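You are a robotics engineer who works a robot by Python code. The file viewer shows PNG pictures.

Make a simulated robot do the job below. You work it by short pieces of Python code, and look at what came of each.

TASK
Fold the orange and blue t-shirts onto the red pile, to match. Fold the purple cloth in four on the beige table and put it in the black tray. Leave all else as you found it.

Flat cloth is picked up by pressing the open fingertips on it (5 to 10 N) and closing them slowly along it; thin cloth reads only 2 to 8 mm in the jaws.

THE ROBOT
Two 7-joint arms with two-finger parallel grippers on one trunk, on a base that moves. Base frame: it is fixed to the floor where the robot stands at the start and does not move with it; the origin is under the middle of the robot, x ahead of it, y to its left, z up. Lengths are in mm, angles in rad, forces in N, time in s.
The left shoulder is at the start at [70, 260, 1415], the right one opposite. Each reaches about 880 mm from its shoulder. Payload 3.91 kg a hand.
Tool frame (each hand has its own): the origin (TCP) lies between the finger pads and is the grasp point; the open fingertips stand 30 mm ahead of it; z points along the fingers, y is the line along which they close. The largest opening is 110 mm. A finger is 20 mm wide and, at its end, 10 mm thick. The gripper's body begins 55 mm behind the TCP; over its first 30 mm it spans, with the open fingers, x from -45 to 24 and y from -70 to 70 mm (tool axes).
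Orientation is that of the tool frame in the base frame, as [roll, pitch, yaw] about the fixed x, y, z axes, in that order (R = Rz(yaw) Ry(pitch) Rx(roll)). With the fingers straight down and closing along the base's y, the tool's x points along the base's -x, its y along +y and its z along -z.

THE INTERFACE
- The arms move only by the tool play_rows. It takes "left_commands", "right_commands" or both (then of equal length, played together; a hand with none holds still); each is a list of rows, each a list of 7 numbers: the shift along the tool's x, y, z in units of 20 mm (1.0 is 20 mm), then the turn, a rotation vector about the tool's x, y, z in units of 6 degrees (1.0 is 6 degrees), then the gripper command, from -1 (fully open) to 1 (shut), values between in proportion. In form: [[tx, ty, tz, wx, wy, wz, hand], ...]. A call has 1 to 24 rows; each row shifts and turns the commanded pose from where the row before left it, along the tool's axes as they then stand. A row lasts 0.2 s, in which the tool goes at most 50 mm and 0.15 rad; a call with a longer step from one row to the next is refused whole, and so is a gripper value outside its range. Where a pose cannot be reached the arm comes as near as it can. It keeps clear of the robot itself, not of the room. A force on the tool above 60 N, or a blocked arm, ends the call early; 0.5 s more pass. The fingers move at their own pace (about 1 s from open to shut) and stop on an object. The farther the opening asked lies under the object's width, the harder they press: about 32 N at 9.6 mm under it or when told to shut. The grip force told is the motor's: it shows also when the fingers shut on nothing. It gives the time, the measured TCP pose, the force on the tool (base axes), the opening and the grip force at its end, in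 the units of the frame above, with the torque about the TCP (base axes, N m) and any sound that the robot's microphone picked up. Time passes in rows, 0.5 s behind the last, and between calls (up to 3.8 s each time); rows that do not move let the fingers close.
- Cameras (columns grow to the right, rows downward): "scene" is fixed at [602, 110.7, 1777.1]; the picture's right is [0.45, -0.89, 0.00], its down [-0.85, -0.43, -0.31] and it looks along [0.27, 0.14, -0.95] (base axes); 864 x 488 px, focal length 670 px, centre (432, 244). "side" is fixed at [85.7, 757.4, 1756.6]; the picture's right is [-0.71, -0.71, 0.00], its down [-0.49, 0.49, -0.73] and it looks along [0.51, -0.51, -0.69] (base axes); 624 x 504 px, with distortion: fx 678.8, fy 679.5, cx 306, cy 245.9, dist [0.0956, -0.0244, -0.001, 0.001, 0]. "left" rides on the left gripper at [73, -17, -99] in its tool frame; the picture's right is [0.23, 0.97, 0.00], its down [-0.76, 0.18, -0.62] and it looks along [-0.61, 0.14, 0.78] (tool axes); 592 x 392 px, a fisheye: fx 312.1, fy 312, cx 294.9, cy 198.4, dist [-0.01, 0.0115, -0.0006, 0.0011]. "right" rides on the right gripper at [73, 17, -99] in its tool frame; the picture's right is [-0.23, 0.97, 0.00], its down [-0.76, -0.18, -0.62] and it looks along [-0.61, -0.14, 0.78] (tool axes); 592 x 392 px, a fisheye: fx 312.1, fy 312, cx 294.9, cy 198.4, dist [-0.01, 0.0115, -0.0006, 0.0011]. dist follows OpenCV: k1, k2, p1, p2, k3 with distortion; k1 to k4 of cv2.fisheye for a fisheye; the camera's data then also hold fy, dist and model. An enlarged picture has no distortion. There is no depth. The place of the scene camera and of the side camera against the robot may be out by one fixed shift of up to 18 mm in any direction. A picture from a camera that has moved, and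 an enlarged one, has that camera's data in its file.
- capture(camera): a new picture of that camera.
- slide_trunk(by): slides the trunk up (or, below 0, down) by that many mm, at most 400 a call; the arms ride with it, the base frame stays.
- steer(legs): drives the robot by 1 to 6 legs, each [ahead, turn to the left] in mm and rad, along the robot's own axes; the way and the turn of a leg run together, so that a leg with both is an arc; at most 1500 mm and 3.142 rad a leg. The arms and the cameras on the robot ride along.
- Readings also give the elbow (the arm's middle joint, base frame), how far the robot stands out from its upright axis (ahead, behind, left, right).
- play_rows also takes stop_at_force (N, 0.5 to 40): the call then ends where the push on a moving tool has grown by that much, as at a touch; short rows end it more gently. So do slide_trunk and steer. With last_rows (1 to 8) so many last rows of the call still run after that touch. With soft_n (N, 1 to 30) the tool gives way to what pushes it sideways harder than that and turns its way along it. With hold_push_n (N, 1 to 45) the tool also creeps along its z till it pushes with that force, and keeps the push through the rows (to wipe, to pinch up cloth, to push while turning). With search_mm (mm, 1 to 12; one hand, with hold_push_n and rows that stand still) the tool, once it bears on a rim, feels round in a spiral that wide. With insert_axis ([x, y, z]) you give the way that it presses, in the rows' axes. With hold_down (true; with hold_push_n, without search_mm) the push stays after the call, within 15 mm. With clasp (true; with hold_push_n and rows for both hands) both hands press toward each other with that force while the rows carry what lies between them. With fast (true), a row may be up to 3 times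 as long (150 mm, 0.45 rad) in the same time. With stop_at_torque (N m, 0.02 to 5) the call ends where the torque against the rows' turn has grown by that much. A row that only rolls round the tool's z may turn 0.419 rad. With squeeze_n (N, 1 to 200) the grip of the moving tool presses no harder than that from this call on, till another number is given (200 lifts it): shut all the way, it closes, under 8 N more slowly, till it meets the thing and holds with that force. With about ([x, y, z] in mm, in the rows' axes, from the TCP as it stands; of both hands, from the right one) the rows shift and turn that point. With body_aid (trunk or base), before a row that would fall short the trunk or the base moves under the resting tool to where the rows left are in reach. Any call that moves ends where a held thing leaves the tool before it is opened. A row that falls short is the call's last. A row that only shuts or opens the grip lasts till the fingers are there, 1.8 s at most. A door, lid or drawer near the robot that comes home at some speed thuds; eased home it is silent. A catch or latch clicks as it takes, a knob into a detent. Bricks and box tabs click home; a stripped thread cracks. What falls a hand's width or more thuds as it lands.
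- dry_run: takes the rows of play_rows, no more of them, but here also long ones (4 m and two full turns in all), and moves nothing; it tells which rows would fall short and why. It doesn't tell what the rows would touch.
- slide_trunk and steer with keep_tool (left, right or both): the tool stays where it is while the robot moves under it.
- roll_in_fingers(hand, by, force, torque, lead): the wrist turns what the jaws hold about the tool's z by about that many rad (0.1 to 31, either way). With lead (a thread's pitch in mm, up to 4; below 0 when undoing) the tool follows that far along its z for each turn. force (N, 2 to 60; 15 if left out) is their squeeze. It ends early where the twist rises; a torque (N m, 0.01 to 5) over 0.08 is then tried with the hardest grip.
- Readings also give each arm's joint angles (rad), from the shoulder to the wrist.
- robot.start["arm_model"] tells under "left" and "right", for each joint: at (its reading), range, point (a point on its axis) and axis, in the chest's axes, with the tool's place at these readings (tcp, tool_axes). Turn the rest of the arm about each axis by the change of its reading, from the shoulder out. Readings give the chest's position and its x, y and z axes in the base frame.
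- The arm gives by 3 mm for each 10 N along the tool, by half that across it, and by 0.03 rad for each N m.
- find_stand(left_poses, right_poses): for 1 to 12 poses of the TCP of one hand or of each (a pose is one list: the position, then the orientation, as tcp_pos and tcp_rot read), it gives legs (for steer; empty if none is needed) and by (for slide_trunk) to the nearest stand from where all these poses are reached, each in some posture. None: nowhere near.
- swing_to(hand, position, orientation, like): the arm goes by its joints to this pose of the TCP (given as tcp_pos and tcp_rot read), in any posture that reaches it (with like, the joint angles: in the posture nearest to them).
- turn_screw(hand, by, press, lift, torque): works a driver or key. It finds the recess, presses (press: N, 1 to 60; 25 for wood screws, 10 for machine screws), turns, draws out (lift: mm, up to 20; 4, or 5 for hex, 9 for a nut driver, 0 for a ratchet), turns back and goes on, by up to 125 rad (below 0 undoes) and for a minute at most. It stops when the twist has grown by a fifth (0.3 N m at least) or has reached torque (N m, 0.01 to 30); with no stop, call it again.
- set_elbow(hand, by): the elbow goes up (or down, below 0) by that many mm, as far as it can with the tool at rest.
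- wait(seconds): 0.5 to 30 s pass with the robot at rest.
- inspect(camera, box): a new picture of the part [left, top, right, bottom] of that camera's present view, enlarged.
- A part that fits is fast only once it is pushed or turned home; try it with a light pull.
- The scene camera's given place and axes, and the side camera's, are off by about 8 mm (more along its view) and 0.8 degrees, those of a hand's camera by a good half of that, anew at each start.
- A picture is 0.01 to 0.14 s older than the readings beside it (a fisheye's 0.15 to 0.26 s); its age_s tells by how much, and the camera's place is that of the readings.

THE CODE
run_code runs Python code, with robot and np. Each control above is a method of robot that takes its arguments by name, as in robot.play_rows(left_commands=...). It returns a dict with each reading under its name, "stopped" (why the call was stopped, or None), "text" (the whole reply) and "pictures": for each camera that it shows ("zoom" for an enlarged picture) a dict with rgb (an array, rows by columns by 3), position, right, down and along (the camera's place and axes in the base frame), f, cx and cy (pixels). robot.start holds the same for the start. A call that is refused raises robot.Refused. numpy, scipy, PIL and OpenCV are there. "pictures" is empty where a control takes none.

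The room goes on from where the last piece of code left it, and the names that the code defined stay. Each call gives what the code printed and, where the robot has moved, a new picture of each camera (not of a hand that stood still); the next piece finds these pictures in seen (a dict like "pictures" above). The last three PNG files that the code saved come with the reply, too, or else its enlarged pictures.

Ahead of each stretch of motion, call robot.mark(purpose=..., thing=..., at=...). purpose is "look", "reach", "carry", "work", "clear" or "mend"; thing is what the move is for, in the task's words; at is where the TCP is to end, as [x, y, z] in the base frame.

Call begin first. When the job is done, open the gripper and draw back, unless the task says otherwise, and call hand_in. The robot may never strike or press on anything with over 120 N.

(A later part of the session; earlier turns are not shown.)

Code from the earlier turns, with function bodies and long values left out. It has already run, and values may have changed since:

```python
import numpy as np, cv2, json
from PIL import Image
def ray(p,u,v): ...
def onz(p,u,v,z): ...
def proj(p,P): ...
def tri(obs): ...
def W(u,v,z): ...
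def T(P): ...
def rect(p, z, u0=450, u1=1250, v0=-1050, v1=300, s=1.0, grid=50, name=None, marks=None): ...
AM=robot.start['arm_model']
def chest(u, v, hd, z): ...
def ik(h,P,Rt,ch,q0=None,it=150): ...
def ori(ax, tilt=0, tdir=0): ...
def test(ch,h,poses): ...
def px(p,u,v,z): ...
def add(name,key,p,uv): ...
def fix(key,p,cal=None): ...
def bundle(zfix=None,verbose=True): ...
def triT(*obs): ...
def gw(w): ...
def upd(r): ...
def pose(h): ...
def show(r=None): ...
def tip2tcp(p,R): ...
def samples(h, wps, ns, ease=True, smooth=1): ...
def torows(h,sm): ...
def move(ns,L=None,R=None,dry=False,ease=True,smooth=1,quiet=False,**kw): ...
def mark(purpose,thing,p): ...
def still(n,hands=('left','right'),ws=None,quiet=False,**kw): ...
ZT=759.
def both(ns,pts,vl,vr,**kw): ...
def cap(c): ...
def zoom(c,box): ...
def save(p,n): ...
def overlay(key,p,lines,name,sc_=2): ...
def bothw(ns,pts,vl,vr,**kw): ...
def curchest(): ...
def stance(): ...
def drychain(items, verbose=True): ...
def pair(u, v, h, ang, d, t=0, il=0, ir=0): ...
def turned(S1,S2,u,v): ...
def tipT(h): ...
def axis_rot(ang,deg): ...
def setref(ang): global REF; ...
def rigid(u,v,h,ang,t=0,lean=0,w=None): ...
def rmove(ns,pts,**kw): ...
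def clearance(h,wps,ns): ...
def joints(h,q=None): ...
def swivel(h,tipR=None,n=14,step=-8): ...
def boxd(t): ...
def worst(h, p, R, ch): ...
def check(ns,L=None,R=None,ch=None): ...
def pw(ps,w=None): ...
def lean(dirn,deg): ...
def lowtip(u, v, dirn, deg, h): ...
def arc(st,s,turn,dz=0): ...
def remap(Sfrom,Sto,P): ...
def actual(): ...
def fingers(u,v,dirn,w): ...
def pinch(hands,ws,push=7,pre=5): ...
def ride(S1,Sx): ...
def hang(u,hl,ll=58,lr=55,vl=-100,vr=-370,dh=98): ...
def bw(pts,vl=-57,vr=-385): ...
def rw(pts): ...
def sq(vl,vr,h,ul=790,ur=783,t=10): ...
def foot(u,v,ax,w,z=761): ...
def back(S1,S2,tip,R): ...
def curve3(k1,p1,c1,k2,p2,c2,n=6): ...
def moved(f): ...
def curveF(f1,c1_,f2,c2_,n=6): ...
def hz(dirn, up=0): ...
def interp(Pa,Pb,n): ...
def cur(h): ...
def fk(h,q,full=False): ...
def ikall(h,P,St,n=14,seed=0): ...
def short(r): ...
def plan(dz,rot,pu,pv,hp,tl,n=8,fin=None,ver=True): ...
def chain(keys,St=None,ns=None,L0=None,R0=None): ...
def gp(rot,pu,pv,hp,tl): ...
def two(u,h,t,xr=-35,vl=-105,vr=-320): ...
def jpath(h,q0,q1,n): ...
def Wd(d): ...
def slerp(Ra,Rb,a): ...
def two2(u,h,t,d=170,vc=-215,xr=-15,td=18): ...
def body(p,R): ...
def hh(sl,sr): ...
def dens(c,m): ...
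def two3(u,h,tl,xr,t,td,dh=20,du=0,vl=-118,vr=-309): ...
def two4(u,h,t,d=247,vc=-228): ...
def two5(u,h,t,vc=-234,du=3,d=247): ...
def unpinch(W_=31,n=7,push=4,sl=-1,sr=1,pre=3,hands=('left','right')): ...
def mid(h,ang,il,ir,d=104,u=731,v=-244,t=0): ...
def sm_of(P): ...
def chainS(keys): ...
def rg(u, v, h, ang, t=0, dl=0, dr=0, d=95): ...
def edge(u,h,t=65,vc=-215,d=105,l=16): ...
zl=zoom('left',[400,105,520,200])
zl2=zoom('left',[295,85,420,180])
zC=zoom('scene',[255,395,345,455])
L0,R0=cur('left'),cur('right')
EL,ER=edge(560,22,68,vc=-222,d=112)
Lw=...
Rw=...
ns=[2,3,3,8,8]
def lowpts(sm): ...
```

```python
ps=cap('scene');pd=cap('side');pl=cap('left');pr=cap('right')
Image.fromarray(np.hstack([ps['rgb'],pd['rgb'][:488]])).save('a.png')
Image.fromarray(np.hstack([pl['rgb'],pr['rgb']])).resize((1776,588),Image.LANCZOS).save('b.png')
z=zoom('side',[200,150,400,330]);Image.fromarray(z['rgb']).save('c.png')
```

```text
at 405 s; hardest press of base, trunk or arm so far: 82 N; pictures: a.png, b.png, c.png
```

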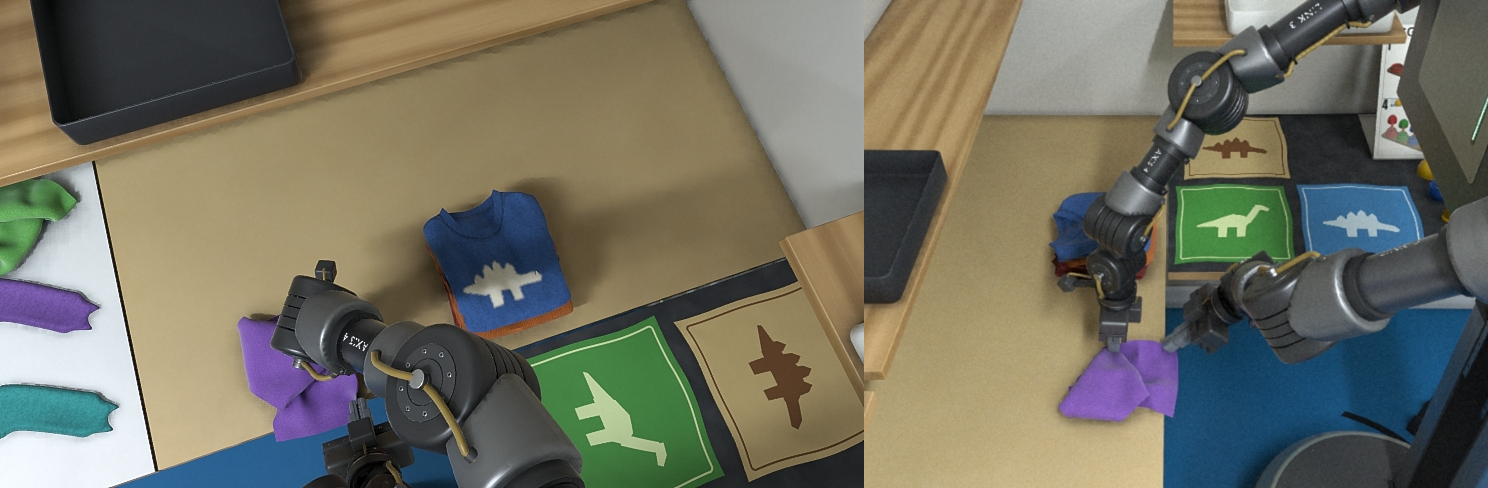

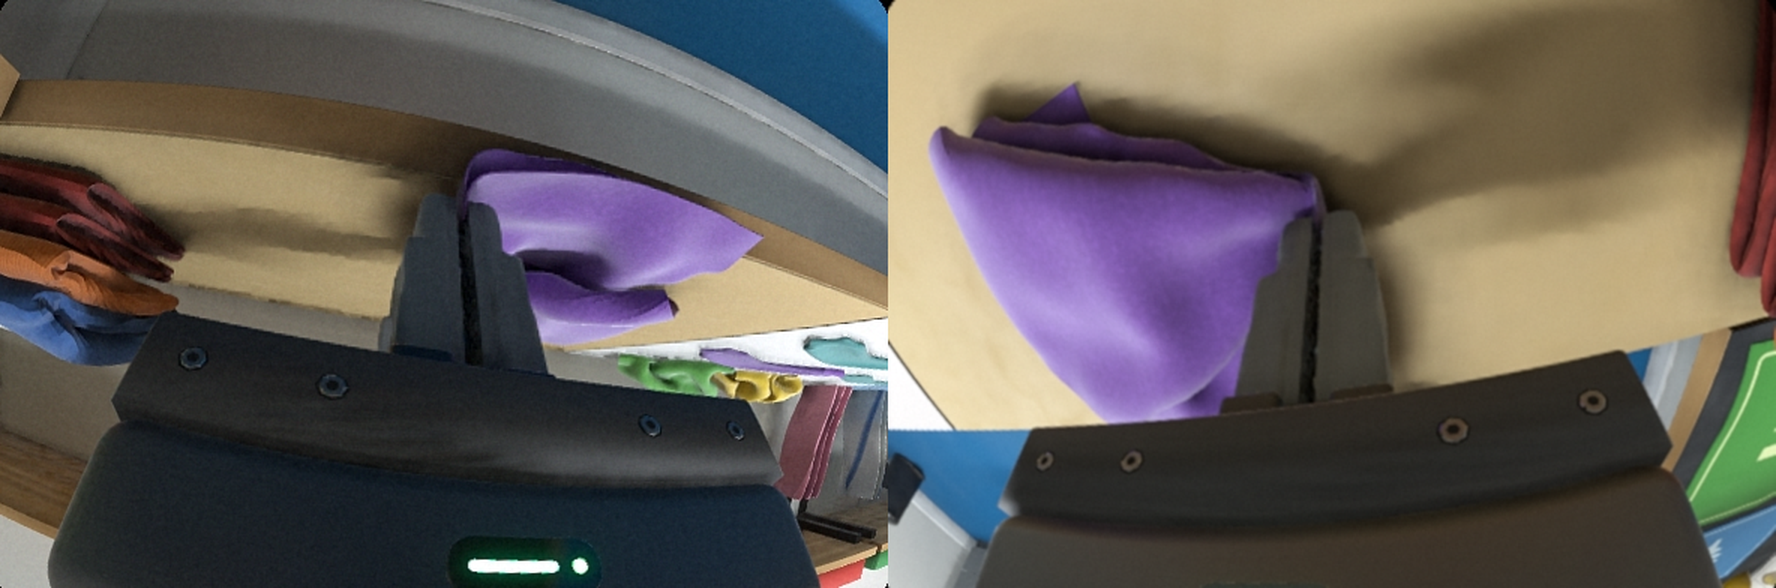

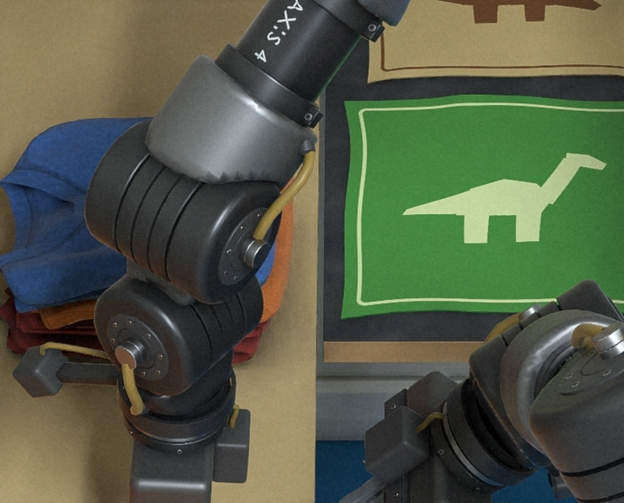

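```python
z1=zoom('side',[185,310,345,440]);Image.fromarray(z1['rgb']).resize((1248,1014),Image.LANCZOS).save('a.png')
z2=zoom('scene',[220,300,400,460]);Image.fromarray(z2['rgb']).resize((1100,978),Image.LANCZOS).save('b.png')
z3=zoom('left',[270,60,540,240]);Image.fromarray(z3['rgb']).resize((1200,800),Image.LANCZOS).save('c.png')
print(z1['rgb'].shape,z2['rgb'].shape,z3['rgb'].shape)
```

```text
(503, 624, 3) (488, 864, 3) (592, 592, 3)
at 405 s; hardest press of base, trunk or arm so far: 82 N; pictures: a.png, b.png, c.png
```

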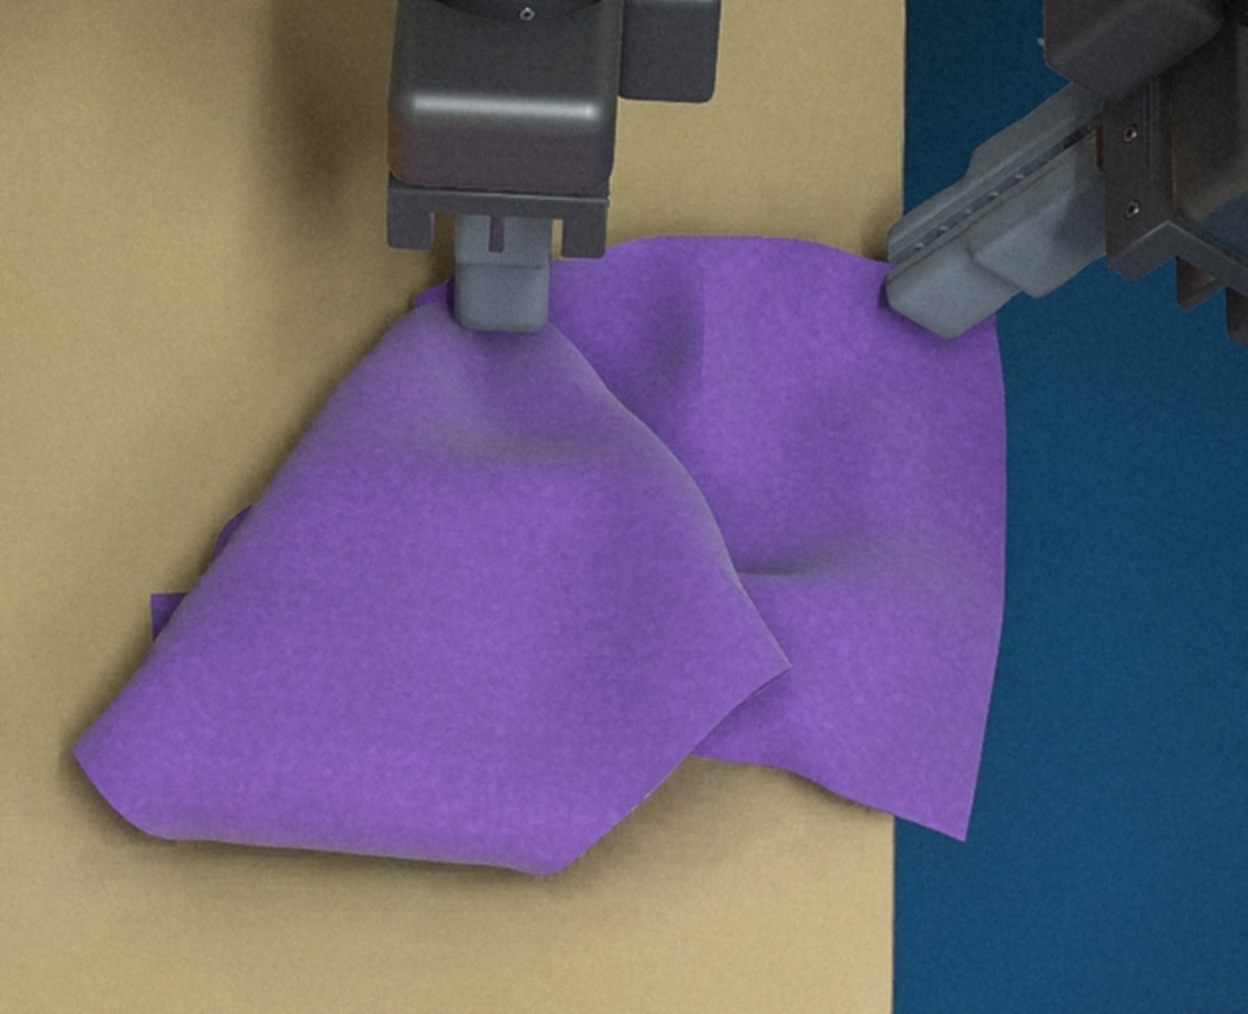

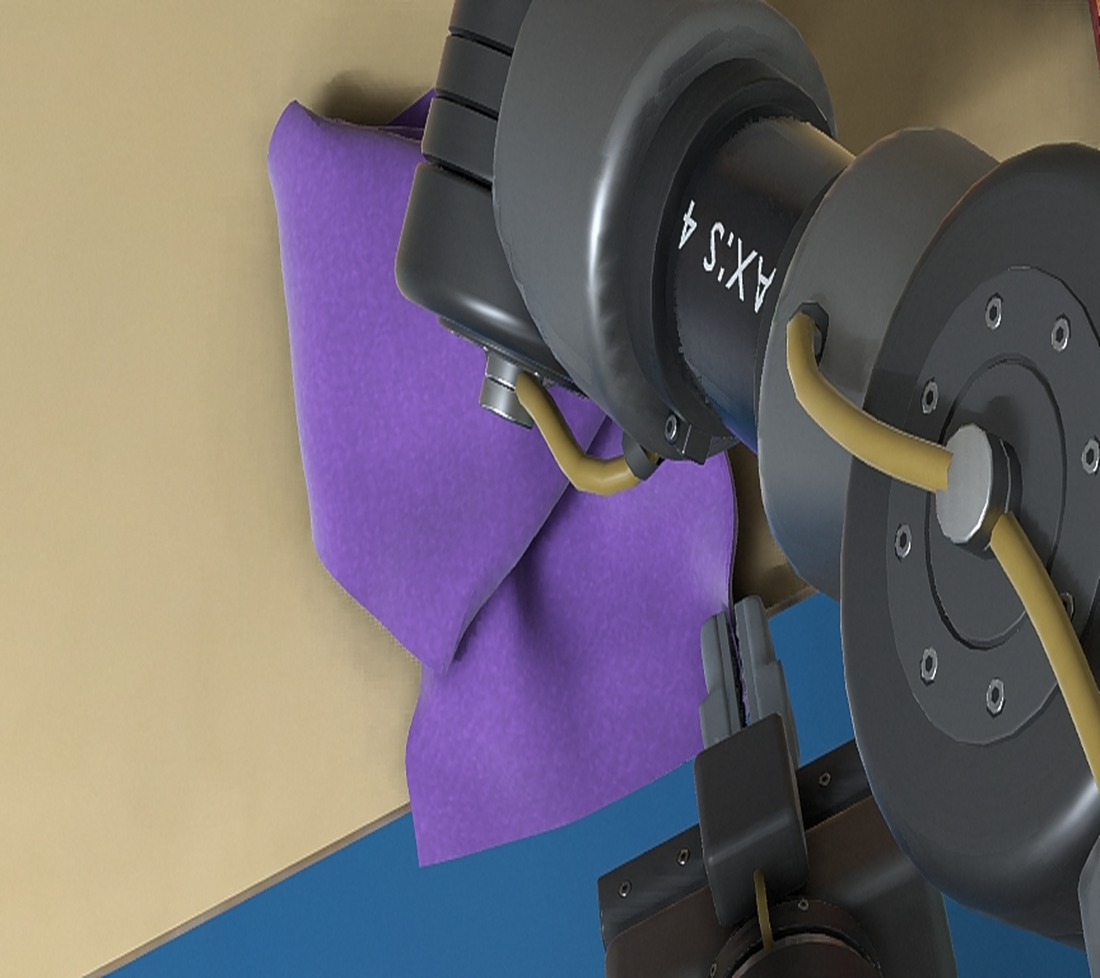

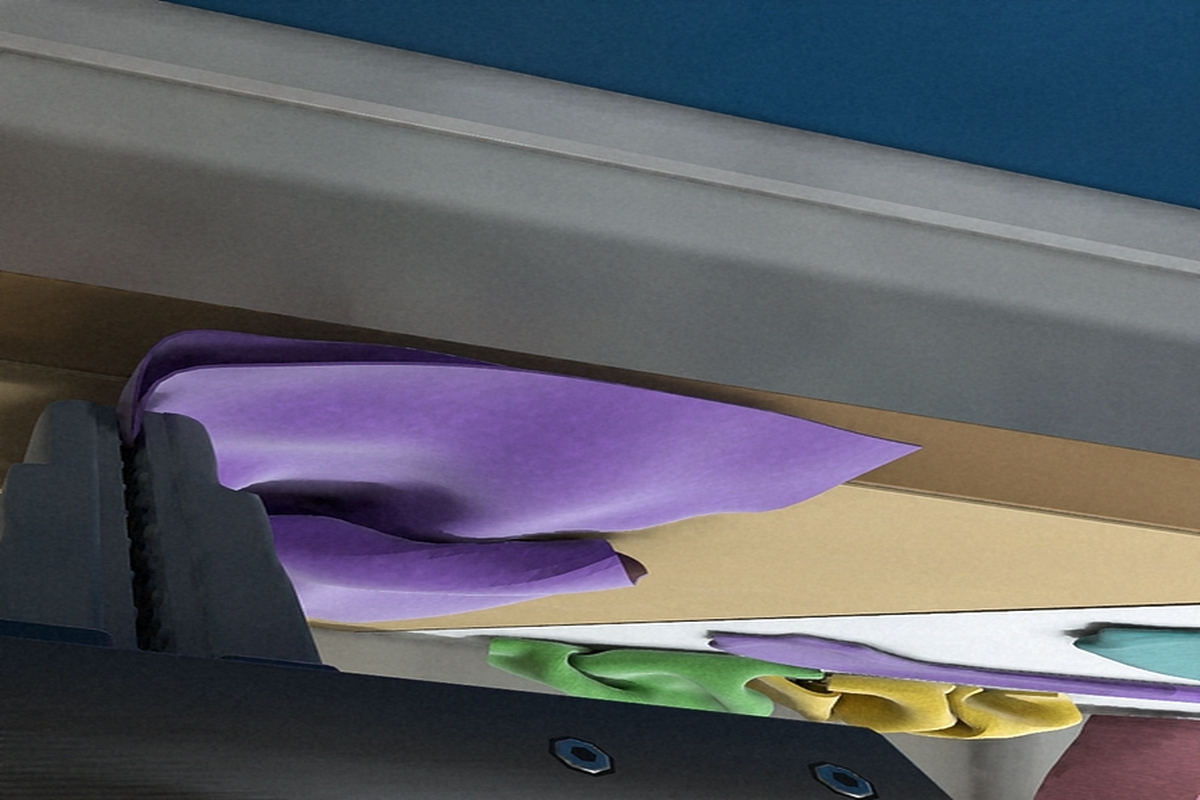

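```python
z3=zoom('left',[300,70,520,200]);print({k:z3[k] for k in('f','cx','cy')},z3['rgb'].shape)
im=z3['rgb'].astype(float);im=(255*(im/255)**0.6).astype(np.uint8)
Image.fromarray(im).resize((1184,1184),Image.LANCZOS).save('a.png')
Image.fromarray(z1['rgb']).resize((1248,1006),Image.LANCZOS).save('b.png')
print(T(fix('left',z3)['position']))
```

```text
{'f': 632.5, 'cx': -10.7, 'cy': 465.6} (592, 592, 3)
[ 464.80426559 -300.12822943  822.52235707]
at 405 s; hardest press of base, trunk or arm so far: 82 N; pictures: a.png, b.png
```

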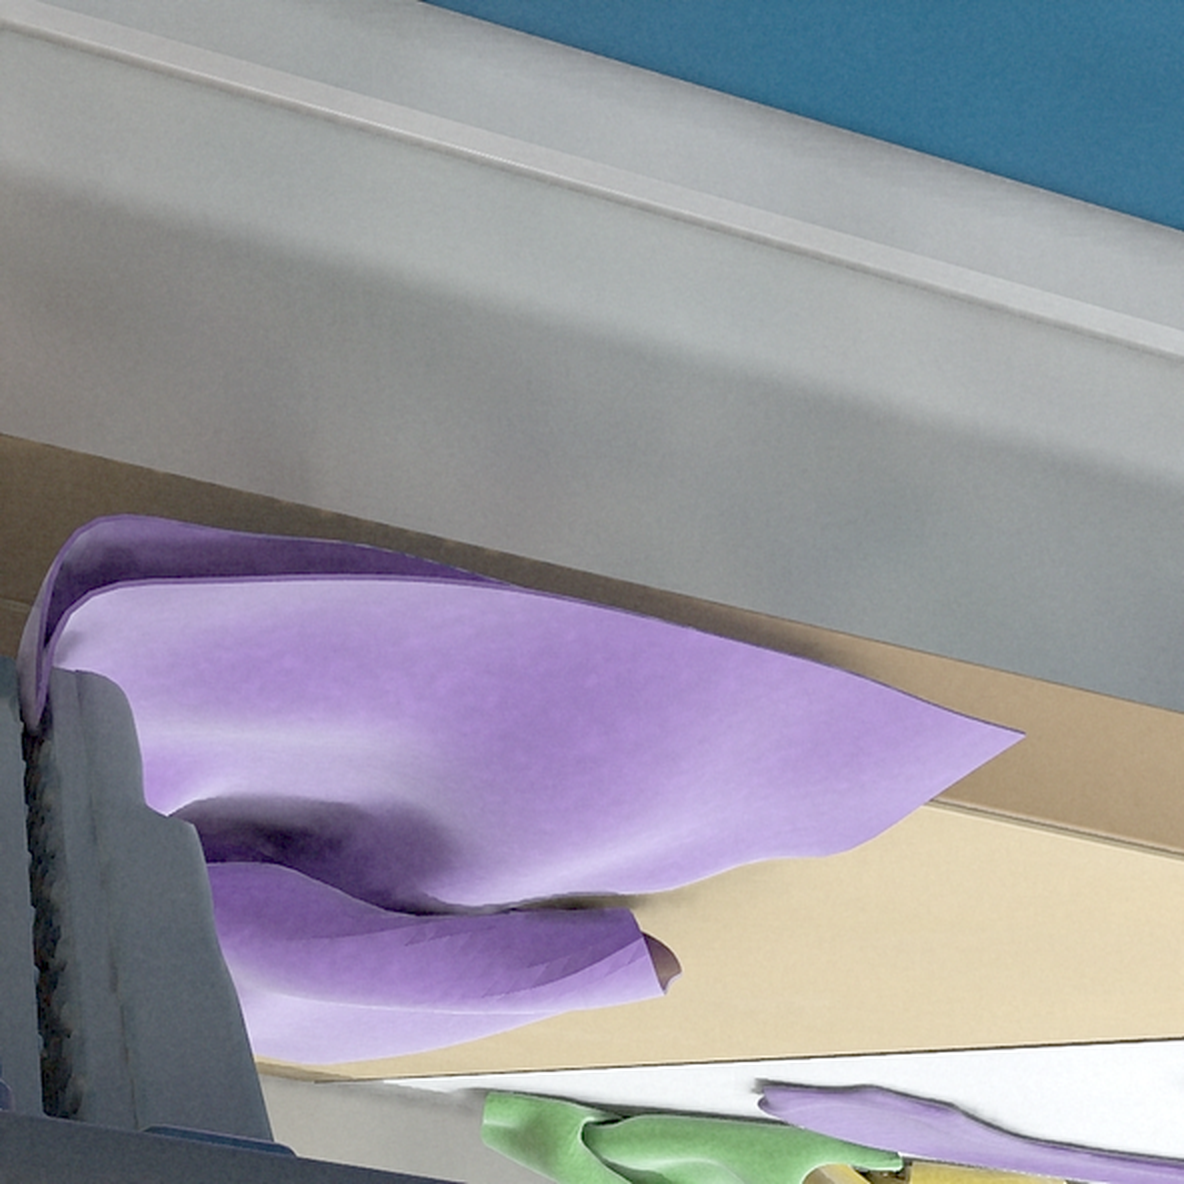

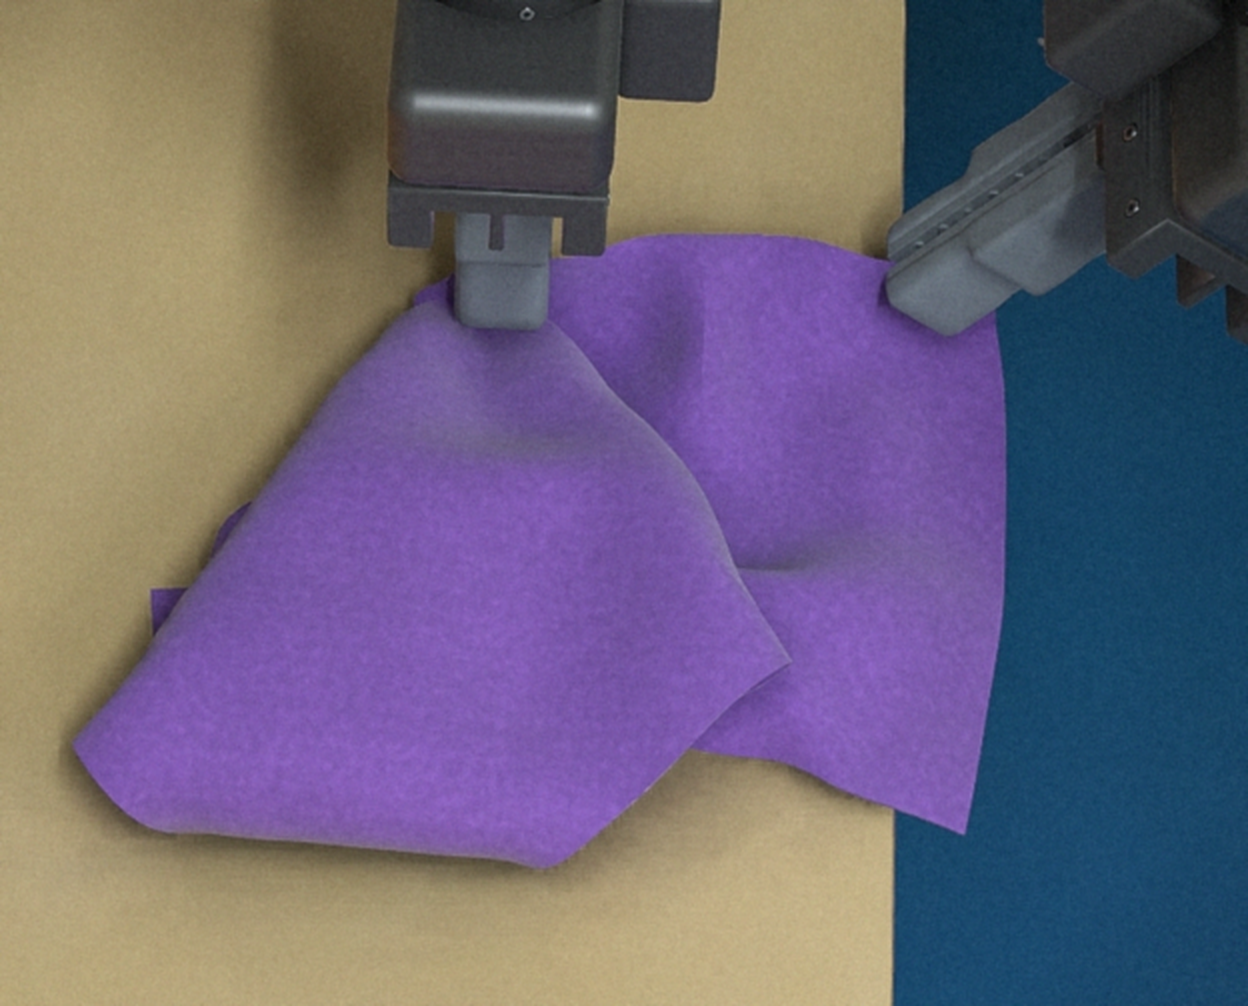

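```python
print('corner',triT(('left',z3,1025/2,735/2),('side',z1,965/2,833/2)))
print('far-top corner',triT(('left',z3,630/2,910/2),('side',z1,791/2,662/2)))
L3=fix('left',z3);S1=fix('side',z1)
# top edge: intersect left rays with the side-camera curve
sc=[(996,320),(1003,370),(1006,430),(1005,520),(1001,600),(992,680),(978,760),(965,833)]
sc=np.array(sc)/2
dense=np.array([np.interp(np.linspace(0,len(sc)-1,200),np.arange(len(sc)),sc[:,i]) for i in(0,1)]).T
for (x,y) in [(70,615),(120,587),(250,581),(400,579),(520,588),(650,617),(800,657),(920,700)]:
    best=min((triT(('left',z3,x/2,y/2),('side',z1,*q)) for q in dense[::4]),key=lambda r:np.max(r[1]))
    print('top',(x,y),best)
for (x,y) in [(50,570),(90,522),(140,517),(250,535),(380,548),(500,582),(650,615)]:
    print('low',(x,y),[T(onz(L3,x/2,y/2,z)).round().tolist() for z in(754,758,762)])
for (x,y) in [(930,802),(1180,855),(5,600)]: print('table edge',T(onz(L3,x/2,y/2,759)).round())
```

```text
corner (array([ 598., -151.,  751.]), [0.7, 0.7])
far-top corner (array([ 635., -178.,  773.]), [0.0, 0.0])
top (70, 615) (array([ 591., -277.,  766.]), [0.7, 0.7])
top (120, 587) (array([ 590., -273.,  762.]), [0.0, 0.0])
top (250, 581) (array([ 588., -260.,  759.]), [0.4, 0.4])
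top (400, 579) (array([ 588., -243.,  755.]), [0.4, 0.4])
top (520, 588) (array([ 589., -228.,  753.]), [0.0, 0.0])
top (650, 617) (array([ 590., -211.,  752.]), [0.3, 0.3])
top (800, 657) (array([ 591., -190.,  752.]), [0.0, 0.0])
top (920, 700) (array([ 594., -172.,  752.]), [0.3, 0.3])
low (50, 570) [[607.0, -278.0, 754.0], [598.0, -280.0, 758.0], [590.0, -281.0, 762.0]]
low (90, 522) [[593.0, -277.0, 754.0], [586.0, -278.0, 758.0], [578.0, -280.0, 762.0]]
low (140, 517) [[590.0, -272.0, 754.0], [582.0, -274.0, 758.0], [575.0, -275.0, 762.0]]
low (250, 535) [[588.0, -260.0, 754.0], [581.0, -263.0, 758.0], [574.0, -265.0, 762.0]]
low (380, 548) [[585.0, -247.0, 754.0], [578.0, -250.0, 758.0], [571.0, -253.0, 762.0]]
low (500, 582) [[586.0, -232.0, 754.0], [579.0, -236.0, 758.0], [572.0, -240.0, 762.0]]
low (650, 615) [[586.0, -214.0, 754.0], [579.0, -219.0, 758.0], [571.0, -224.0, 762.0]]
table edge [ 607. -156.  759.]
table edge [ 607. -117.  759.]
table edge [ 607. -283.  759.]
at 405 s; hardest press of base, trunk or arm so far: 82 N; pictures: none, as the robot has not moved
```

```python
Lc,Rc_=cur('left'),cur('right')
def plan(t=70,uE=565,hE=18,vc=-224,d=100,l=16,hm=100):
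    E=edge(uE,hE,t,vc,d,l);Mid=pair(600,-215,hm,-45,140,30,25,5)
    L=[(Lc[0],Lc[1],22),((588,-268,ZT+55),Lc[1],26),(Mid[0][0],Mid[0][1],32),(E[0][0],E[0][1],36)]
    R=[(Rc_[0],Rc_[1],22),((695,-283,ZT+55),Rc_[1],26),(Mid[1][0],Mid[1][1],32),(E[1][0],E[1][1],36)]
    return L,R
for t in(60,70,80):
    L,R=plan(t);ns=[3,3,8,10]
    print(t);move(ns,L,R,dry=True,ease=False);check(ns,L,R);print(hh(samples('left',L,ns),samples('right',R,ns)))
```

```text
60
left max step 14.8 0.114
right max step 13.8 0.114
left hand would fall short: row 20, 21, 22, 23, 24 (row 20: joint 3 at its end (1 is at the shoulder); short by 3.0 mm and 0.035 rad; another posture of the arm reaches the last pose; with body_aid the robot looks for a place from which the rows are in reach)
left worst-case elbow 319 (row 14 ) j5 361 (row 1 ) hand 376 (row 12 ) body over table -5
right worst-case elbow 101 (row 17 ) j5 147 (row 1 ) hand 188 (row 6 ) body over table -5
[39, 39, 40, 44, 48, 53, 53, 53, 55, 57, 60, 63, 66, 68, 64, 58, 52, 47, 42, 38, 34, 32, 32, 32]
70
left max step 14.8 0.114
right max step 14.3 0.114
left hand would fall short: row 20, 21, 22, 23, 24 (row 20: joint 3 at its end (1 is at the shoulder); short by 5.0 mm and 0.035 rad; another posture of the arm reaches the last pose; with body_aid the robot looks for a place from which the rows are in reach)
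left worst-case elbow 319 (row 14 ) j5 361 (row 1 ) hand 376 (row 12 ) body over table -22
right worst-case elbow 99 (row 17 ) j5 147 (row 1 ) hand 188 (row 6 ) body over table -22
[39, 39, 40, 44, 48, 53, 53, 53, 55, 57, 60, 63, 66, 68, 64, 58, 52, 47, 42, 38, 35, 32, 32, 32]
80
left max step 14.8 0.114
right max step 14.8 0.114
left hand would fall short: row 20, 21, 22, 23, 24 (row 20: joint 3 at its end (1 is at the shoulder); short by 6.0 mm and 0.052 rad; another posture of the arm reaches the last pose; with body_aid the robot looks for a place from which the rows are in reach)
left worst-case elbow 319 (row 14 ) j5 361 (row 1 ) hand 376 (row 12 ) body over table -38
right worst-case elbow 98 (row 17 ) j5 147 (row 1 ) hand 188 (row 6 ) body over table -38
[39, 39, 40, 44, 48, 53, 53, 53, 55, 57, 60, 63, 66, 68, 64, 58, 53, 48, 43, 39, 35, 33, 32, 32]
at 405 s; hardest press of base, trunk or arm so far: 82 N; pictures: scene, side
```

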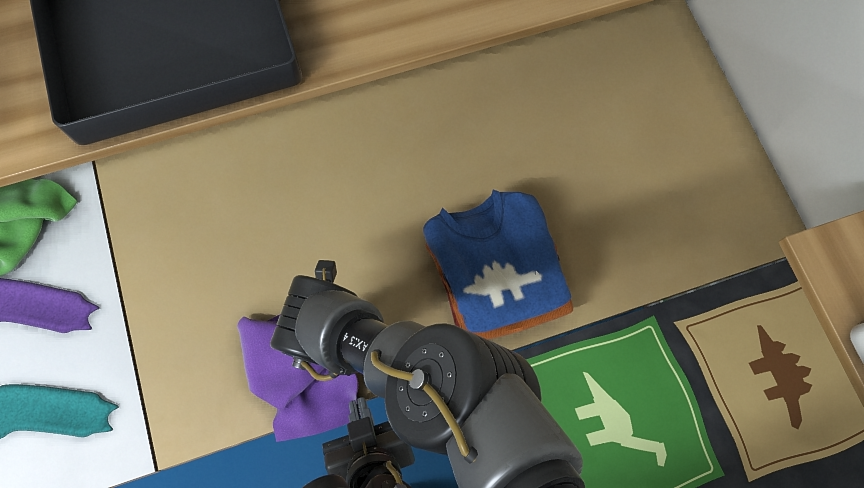

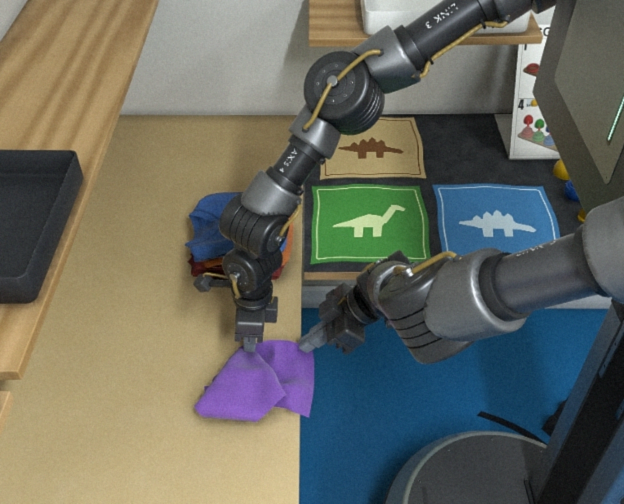

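```python
print(AM['left']['range']);print(AM['right']['range'])
St=stance();print(St)
for P,nm in((edge(610,4,70,-224,100),'grip'),(edge(565,18,70,-224,100),'pre'),(edge(570,290,50,-224,100),'hang'),(edge(760,130,50,-224,100),'fwd')):
    print(nm)
    for h,p in zip(('left','right'),P):
        for s in ikall(h,p,St,n=10)[::2]: print('  ',h,s)
```

```text
[[-1.15192, 2.96706], [-0.40143, 2.56563], [-2.56563, 2.56563], [0.03491, 2.51327], [-1.46608, 1.46608], [-2.00713, 2.00713], [-3.00197, 3.00197]]
[[-1.15192, 2.96706], [-0.40143, 2.56563], [-2.56563, 2.56563], [0.03491, 2.51327], [-1.46608, 1.46608], [-2.00713, 2.00713], [-3.00197, 3.00197]]
(np.float64(151.3), np.float64(-189.0), np.float64(-0.2), np.float64(1423.3))
grip
   left ([0.01, -0.06, -0.84, 0.85, 0.55, 0.26, -1.15], [245.0, 25.0, 1047.0])
   left ([0.22, -0.02, -1.61, 0.64, 0.98, -0.13, -0.52], [303.0, 33.0, 1054.0])
   left ([0.33, -0.03, -2.07, 0.57, 1.05, -0.46, -0.2], [332.0, 32.0, 1062.0])
   right ([-0.1, 0.02, -0.54, 1.03, 0.25, 0.29, -1.35], [209.0, -441.0, 1044.0])
   right ([-0.15, -0.1, -0.2, 1.04, -0.07, 0.31, -1.65], [195.0, -406.0, 1047.0])
   right ([0.4, 0.12, -2.21, 0.73, 1.13, -0.53, -0.15], [351.0, -472.0, 1068.0])
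pre
   left ([-0.08, 0.01, -0.96, 1.02, 0.66, 0.18, -1.14], [209.0, 50.0, 1045.0])
   left ([0.08, 0.06, -1.43, 0.91, 0.97, -0.05, -0.8], [258.0, 63.0, 1046.0])
   left ([0.29, 0.04, -2.06, 0.79, 1.19, -0.5, -0.41], [318.0, 57.0, 1056.0])
   right ([-0.14, 0.14, -0.83, 1.16, 0.53, 0.2, -1.17], [187.0, -480.0, 1046.0])
   right ([-0.26, -0.01, -0.4, 1.21, 0.12, 0.27, -1.51], [150.0, -435.0, 1050.0])
   right ([-0.23, -0.37, 0.47, 1.13, -0.69, 0.13, -2.19], [166.0, -324.0, 1069.0])
hang
   left ([-0.27, -0.32, -0.7, 2.26, 1.01, -1.0, -2.44], [151.0, -66.0, 1076.0])
   left ([-0.3, -0.36, -0.65, 2.26, 0.93, -1.0, -2.45], [141.0, -81.0, 1085.0])
   left ([0.96, 0.35, -1.77, 2.26, -0.45, -1.64, 0.64], [519.0, 170.0, 1209.0])
   right ([0.02, 0.12, -1.0, 2.38, 1.45, -1.13, -2.29], [243.0, -469.0, 1045.0])
   right ([-0.38, -0.33, -0.31, 2.36, 0.33, -1.17, -2.08], [118.0, -316.0, 1083.0])
   right ([0.43, 0.4, -0.92, 2.38, -1.46, -1.54, 0.85], [386.0, -576.0, 1106.0])
   right ([0.75, 0.51, -1.4, 2.37, -1.06, -1.56, 0.91], [459.0, -610.0, 1176.0])
fwd
   left ([0.15, -0.19, -0.31, 1.35, 0.09, -0.64, -1.51], [307.0, -12.0, 1063.0])
   left ([0.42, 0.17, -1.02, 1.34, 0.19, -0.71, -0.75], [390.0, 109.0, 1085.0])
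   left ([0.71, 0.27, -1.54, 1.34, 0.2, -0.78, -0.2], [467.0, 142.0, 1142.0])
   right ([0.16, 0.01, -0.36, 1.43, -0.06, -0.67, -1.26], [308.0, -443.0, 1054.0])
   right ([0.45, 0.35, -1.06, 1.43, 0.1, -0.68, -0.58], [391.0, -554.0, 1101.0])
   right ([0.46, 0.36, -1.09, 1.43, 0.1, -0.68, -0.56], [395.0, -557.0, 1104.0])
   right ([0.58, 0.4, -1.3, 1.43, 0.14, -0.69, -0.38], [423.0, -571.0, 1126.0])
at 405 s; hardest press of base, trunk or arm so far: 82 N; pictures: none, as the robot has not moved
```

```python
Lc,Rc_=cur('left'),cur('right')
up=(((590,-270,ZT+55),Lc[1]),((695,-283,ZT+55),Rc_[1]))
for nm,Mid in [('a',pair(600,-215,100,-45,130,30,25,5)),('b',pair(600,-210,130,-55,140,20,20,5)),('c',pair(590,-210,110,-70,140,25,20,10)),('d',pair(600,-210,100,-40,150,45,25,5)),('e',pair(610,-210,150,-60,150,35,15,10)),('f',pair(600,-200,90,-75,160,10,15,5))]:
    print(nm);chain([up,Mid,edge(570,18,70,-224,102),edge(611,5,70,-224,102)],ns=[3,9,9,3])
```

```text
a
left hand would fall short: row 18, 19, 20, 21, 22, 23, 24 (row 18: joint 3 at its end (1 is at the shoulder); short by 12.0 mm and 0.105 rad; another
     [318, 363, 373, -35] [100, 148, 186, -35]
b
left hand would fall short: row 18, 19, 20, 21, 22, 23, 24 (row 18: joint 3 at its end (1 is at the shoulder); short by 14.0 mm and 0.105 rad; another
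     [299, 354, 343, -35] [102, 148, 186, -35]
c
every row is in reach
     [299, 357, 351, -35] [97, 148, 186, -35]
d
left hand would fall short: row 18, 19, 20, 21, 22, 23, 24 (row 18: joint 3 at its end (1 is at the shoulder); short by 6.0 mm and 0.052 rad; another 
     [349, 363, 389, -35] [95, 148, 186, -35]
e
left hand would fall short: row 18, 19, 20, 21, 22, 23, 24 (row 18: joint 3 at its end (1 is at the shoulder); short by 11.0 mm and 0.052 rad; another
     [302, 359, 347, -35] [83, 148, 186, -35]
f
every row is in reach
     [298, 284, 318, -35] [119, 148, 186, -35]
at 405 s; hardest press of base, trunk or arm so far: 82 N; pictures: scene, side
```

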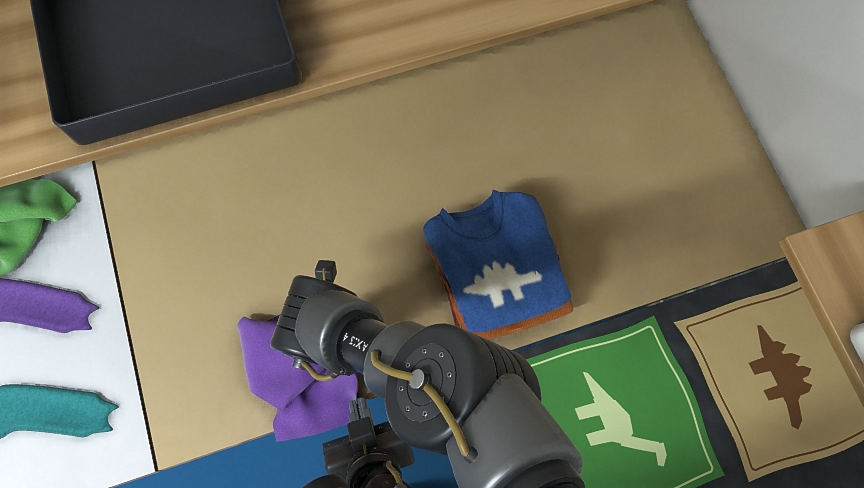

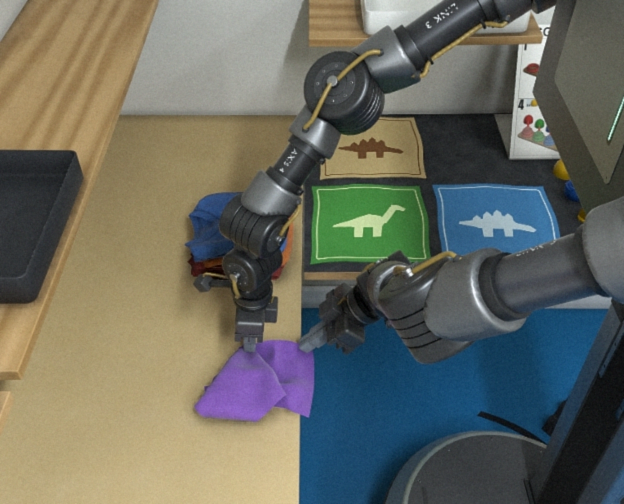

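```python
Lc,Rc_=cur('left'),cur('right')
Mid=pair(597,-202,90,-75,155,12,15,5);E=edge(568,18,70,-224,102)
L=[(Lc[0],Lc[1],22),((590,-270,ZT+52),Lc[1],26),(Mid[0][0],Mid[0][1],32),(E[0][0],E[0][1],36)]
R=[(Rc_[0],Rc_[1],22),((695,-283,ZT+52),Rc_[1],26),(Mid[1][0],Mid[1][1],32),(E[1][0],E[1][1],36)]
ns=[3,3,9,9]
r=move(ns,L,R,dry=True,ease=False,smooth=0);check(ns,L,R);print(hh(samples('left',L,ns),samples('right',R,ns)))
```

```text
left max step 18.1 0.149
right max step 13.1 0.146
every row is in reach
left worst-case elbow 299 (row 14 ) j5 286 (row 15 ) hand 326 (row 15 ) body over table -22
right worst-case elbow 118 (row 19 ) j5 147 (row 1 ) hand 190 (row 6 ) body over table -22
[39, 39, 40, 43, 47, 50, 44, 39, 38, 39, 42, 47, 52, 59, 63, 62, 58, 53, 49, 45, 41, 38, 35, 34]
at 405 s; hardest press of base, trunk or arm so far: 82 N; pictures: scene, side
```

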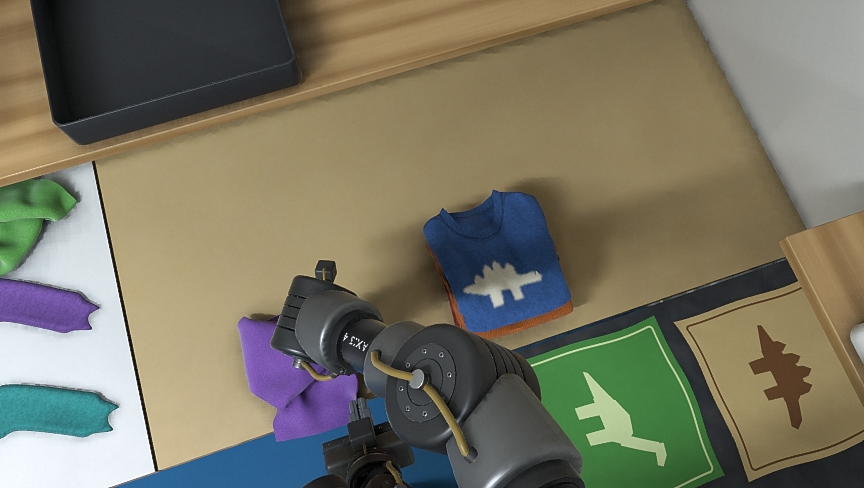

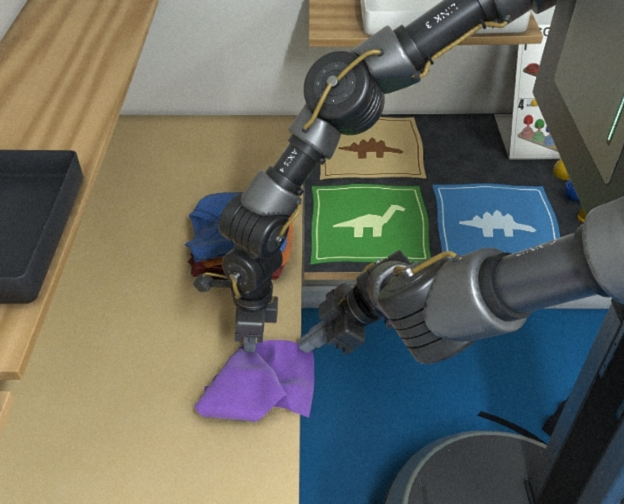

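```python
def go(ns,L=None,R=None,ease=True,smooth=1,quiet=False,**kw):
    import io,contextlib
    b=io.StringIO()
    with contextlib.redirect_stdout(b): r=move(ns,L,R,dry=True,ease=ease,smooth=smooth)
    if 'every row' not in r['text']:
        print(b.getvalue());raise RuntimeError('not in reach')
    return move(ns,L,R,ease=ease,smooth=smooth,quiet=quiet,**kw)
mark('clear','purple cloth',(590,-270,ZT+52))
go([3,3],L[:2],R[:2],ease=False,smooth=0,quiet=True)
mark('reach','purple cloth',E[0][0])
r=go([11,11],L[2:],R[2:])
```

```text
t 417.4 stopped None
  left tcp [ 540.7 -164.8  786.9] tip [ 567.7 -173.2  777.1] z [ 0.9  -0.28 -0.33] x [ 0.26  0.96 -0.1 ] F [ 0.1  0.1 -0.3] w 36.3 gf 0.1 q [0.43, -0.02, -2.5, 0.76, 1.22, -0.85, -0.13] elb [ 358.   44. 1070.]
  right tcp [ 540.  -283.9  787.8] tip [ 567.1 -275.7  777.8] z [ 0.9   0.27 -0.33] x [ 0.26 -0.96 -0.1 ] F [-1.  -0.1  0.5] w 35.9 gf 0.1 q [0.34, 0.2, -2.1, 0.94, 1.24, -0.48, -0.4] elb [ 330. -498. 1063.]
   ["left joints allow a turn about the tool's z of: [2.793, -4.538]", "right joints allow a turn about the tool's z of: [4.712, -2.793]", 'hardest press of base, trunk or arm so far: 82 N', 'stops so far: 2']
at 417 s; hardest press of base, trunk or arm so far: 82 N; pictures: scene, right, left, side
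```

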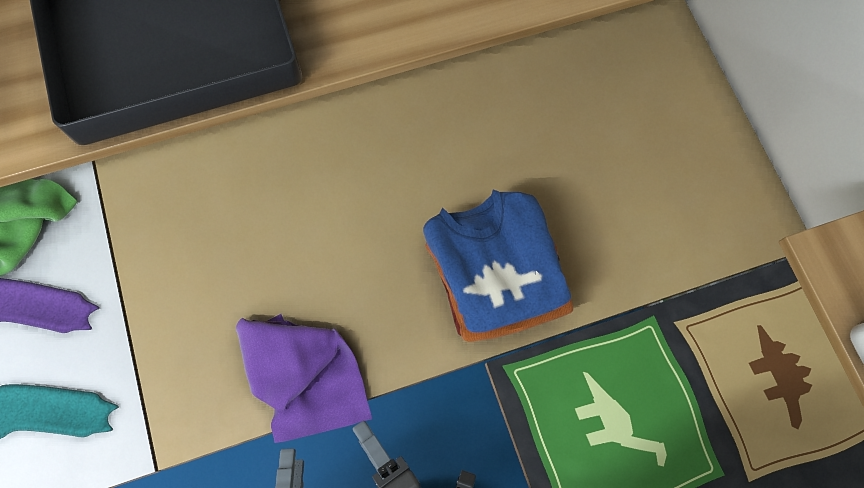

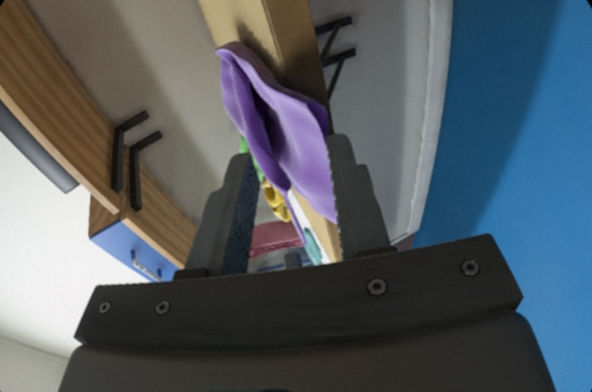

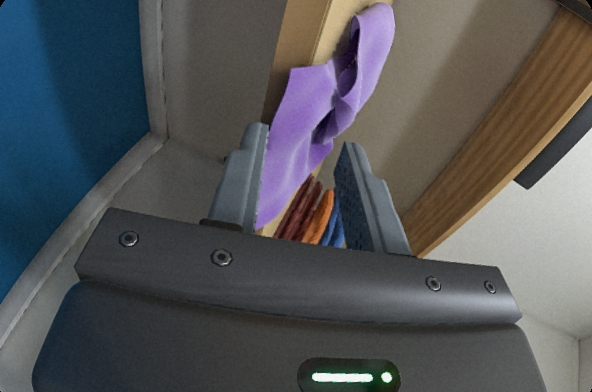

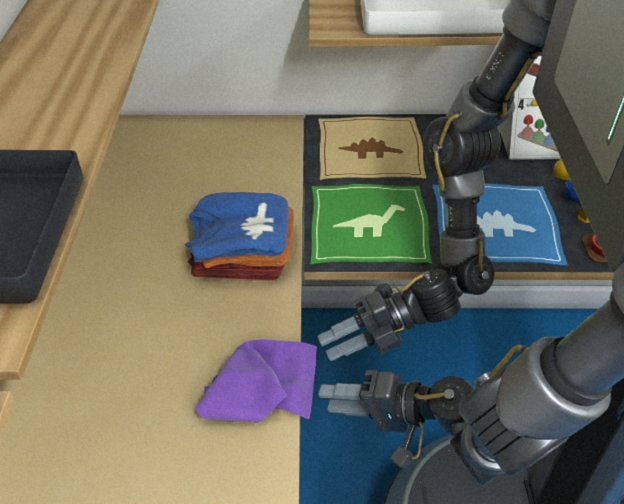

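```python
def br(im,g=0.65): return (255*(im.astype(float)/255)**g).astype(np.uint8)
zl=zoom('left',[240,30,370,160]);zr=zoom('right',[240,60,380,200])
Image.fromarray(np.hstack([br(zl['rgb']),br(zr['rgb'])])).resize((1776,888),Image.LANCZOS).save('a.png')
z1=zoom('side',[185,320,345,440]);Image.fromarray(z1['rgb']).resize((1248,1006),Image.LANCZOS).save('b.png')
z2=zoom('scene',[200,300,440,460]);Image.fromarray(z2['rgb']).resize((1728,976),Image.LANCZOS).save('c.png')
print(zl['rgb'].shape,zr['rgb'].shape,z1['rgb'].shape,z2['rgb'].shape)
```

```text
(592, 592, 3) (592, 592, 3) (503, 624, 3) (488, 864, 3)
at 417 s; hardest press of base, trunk or arm so far: 82 N; pictures: a.png, b.png, c.png
```

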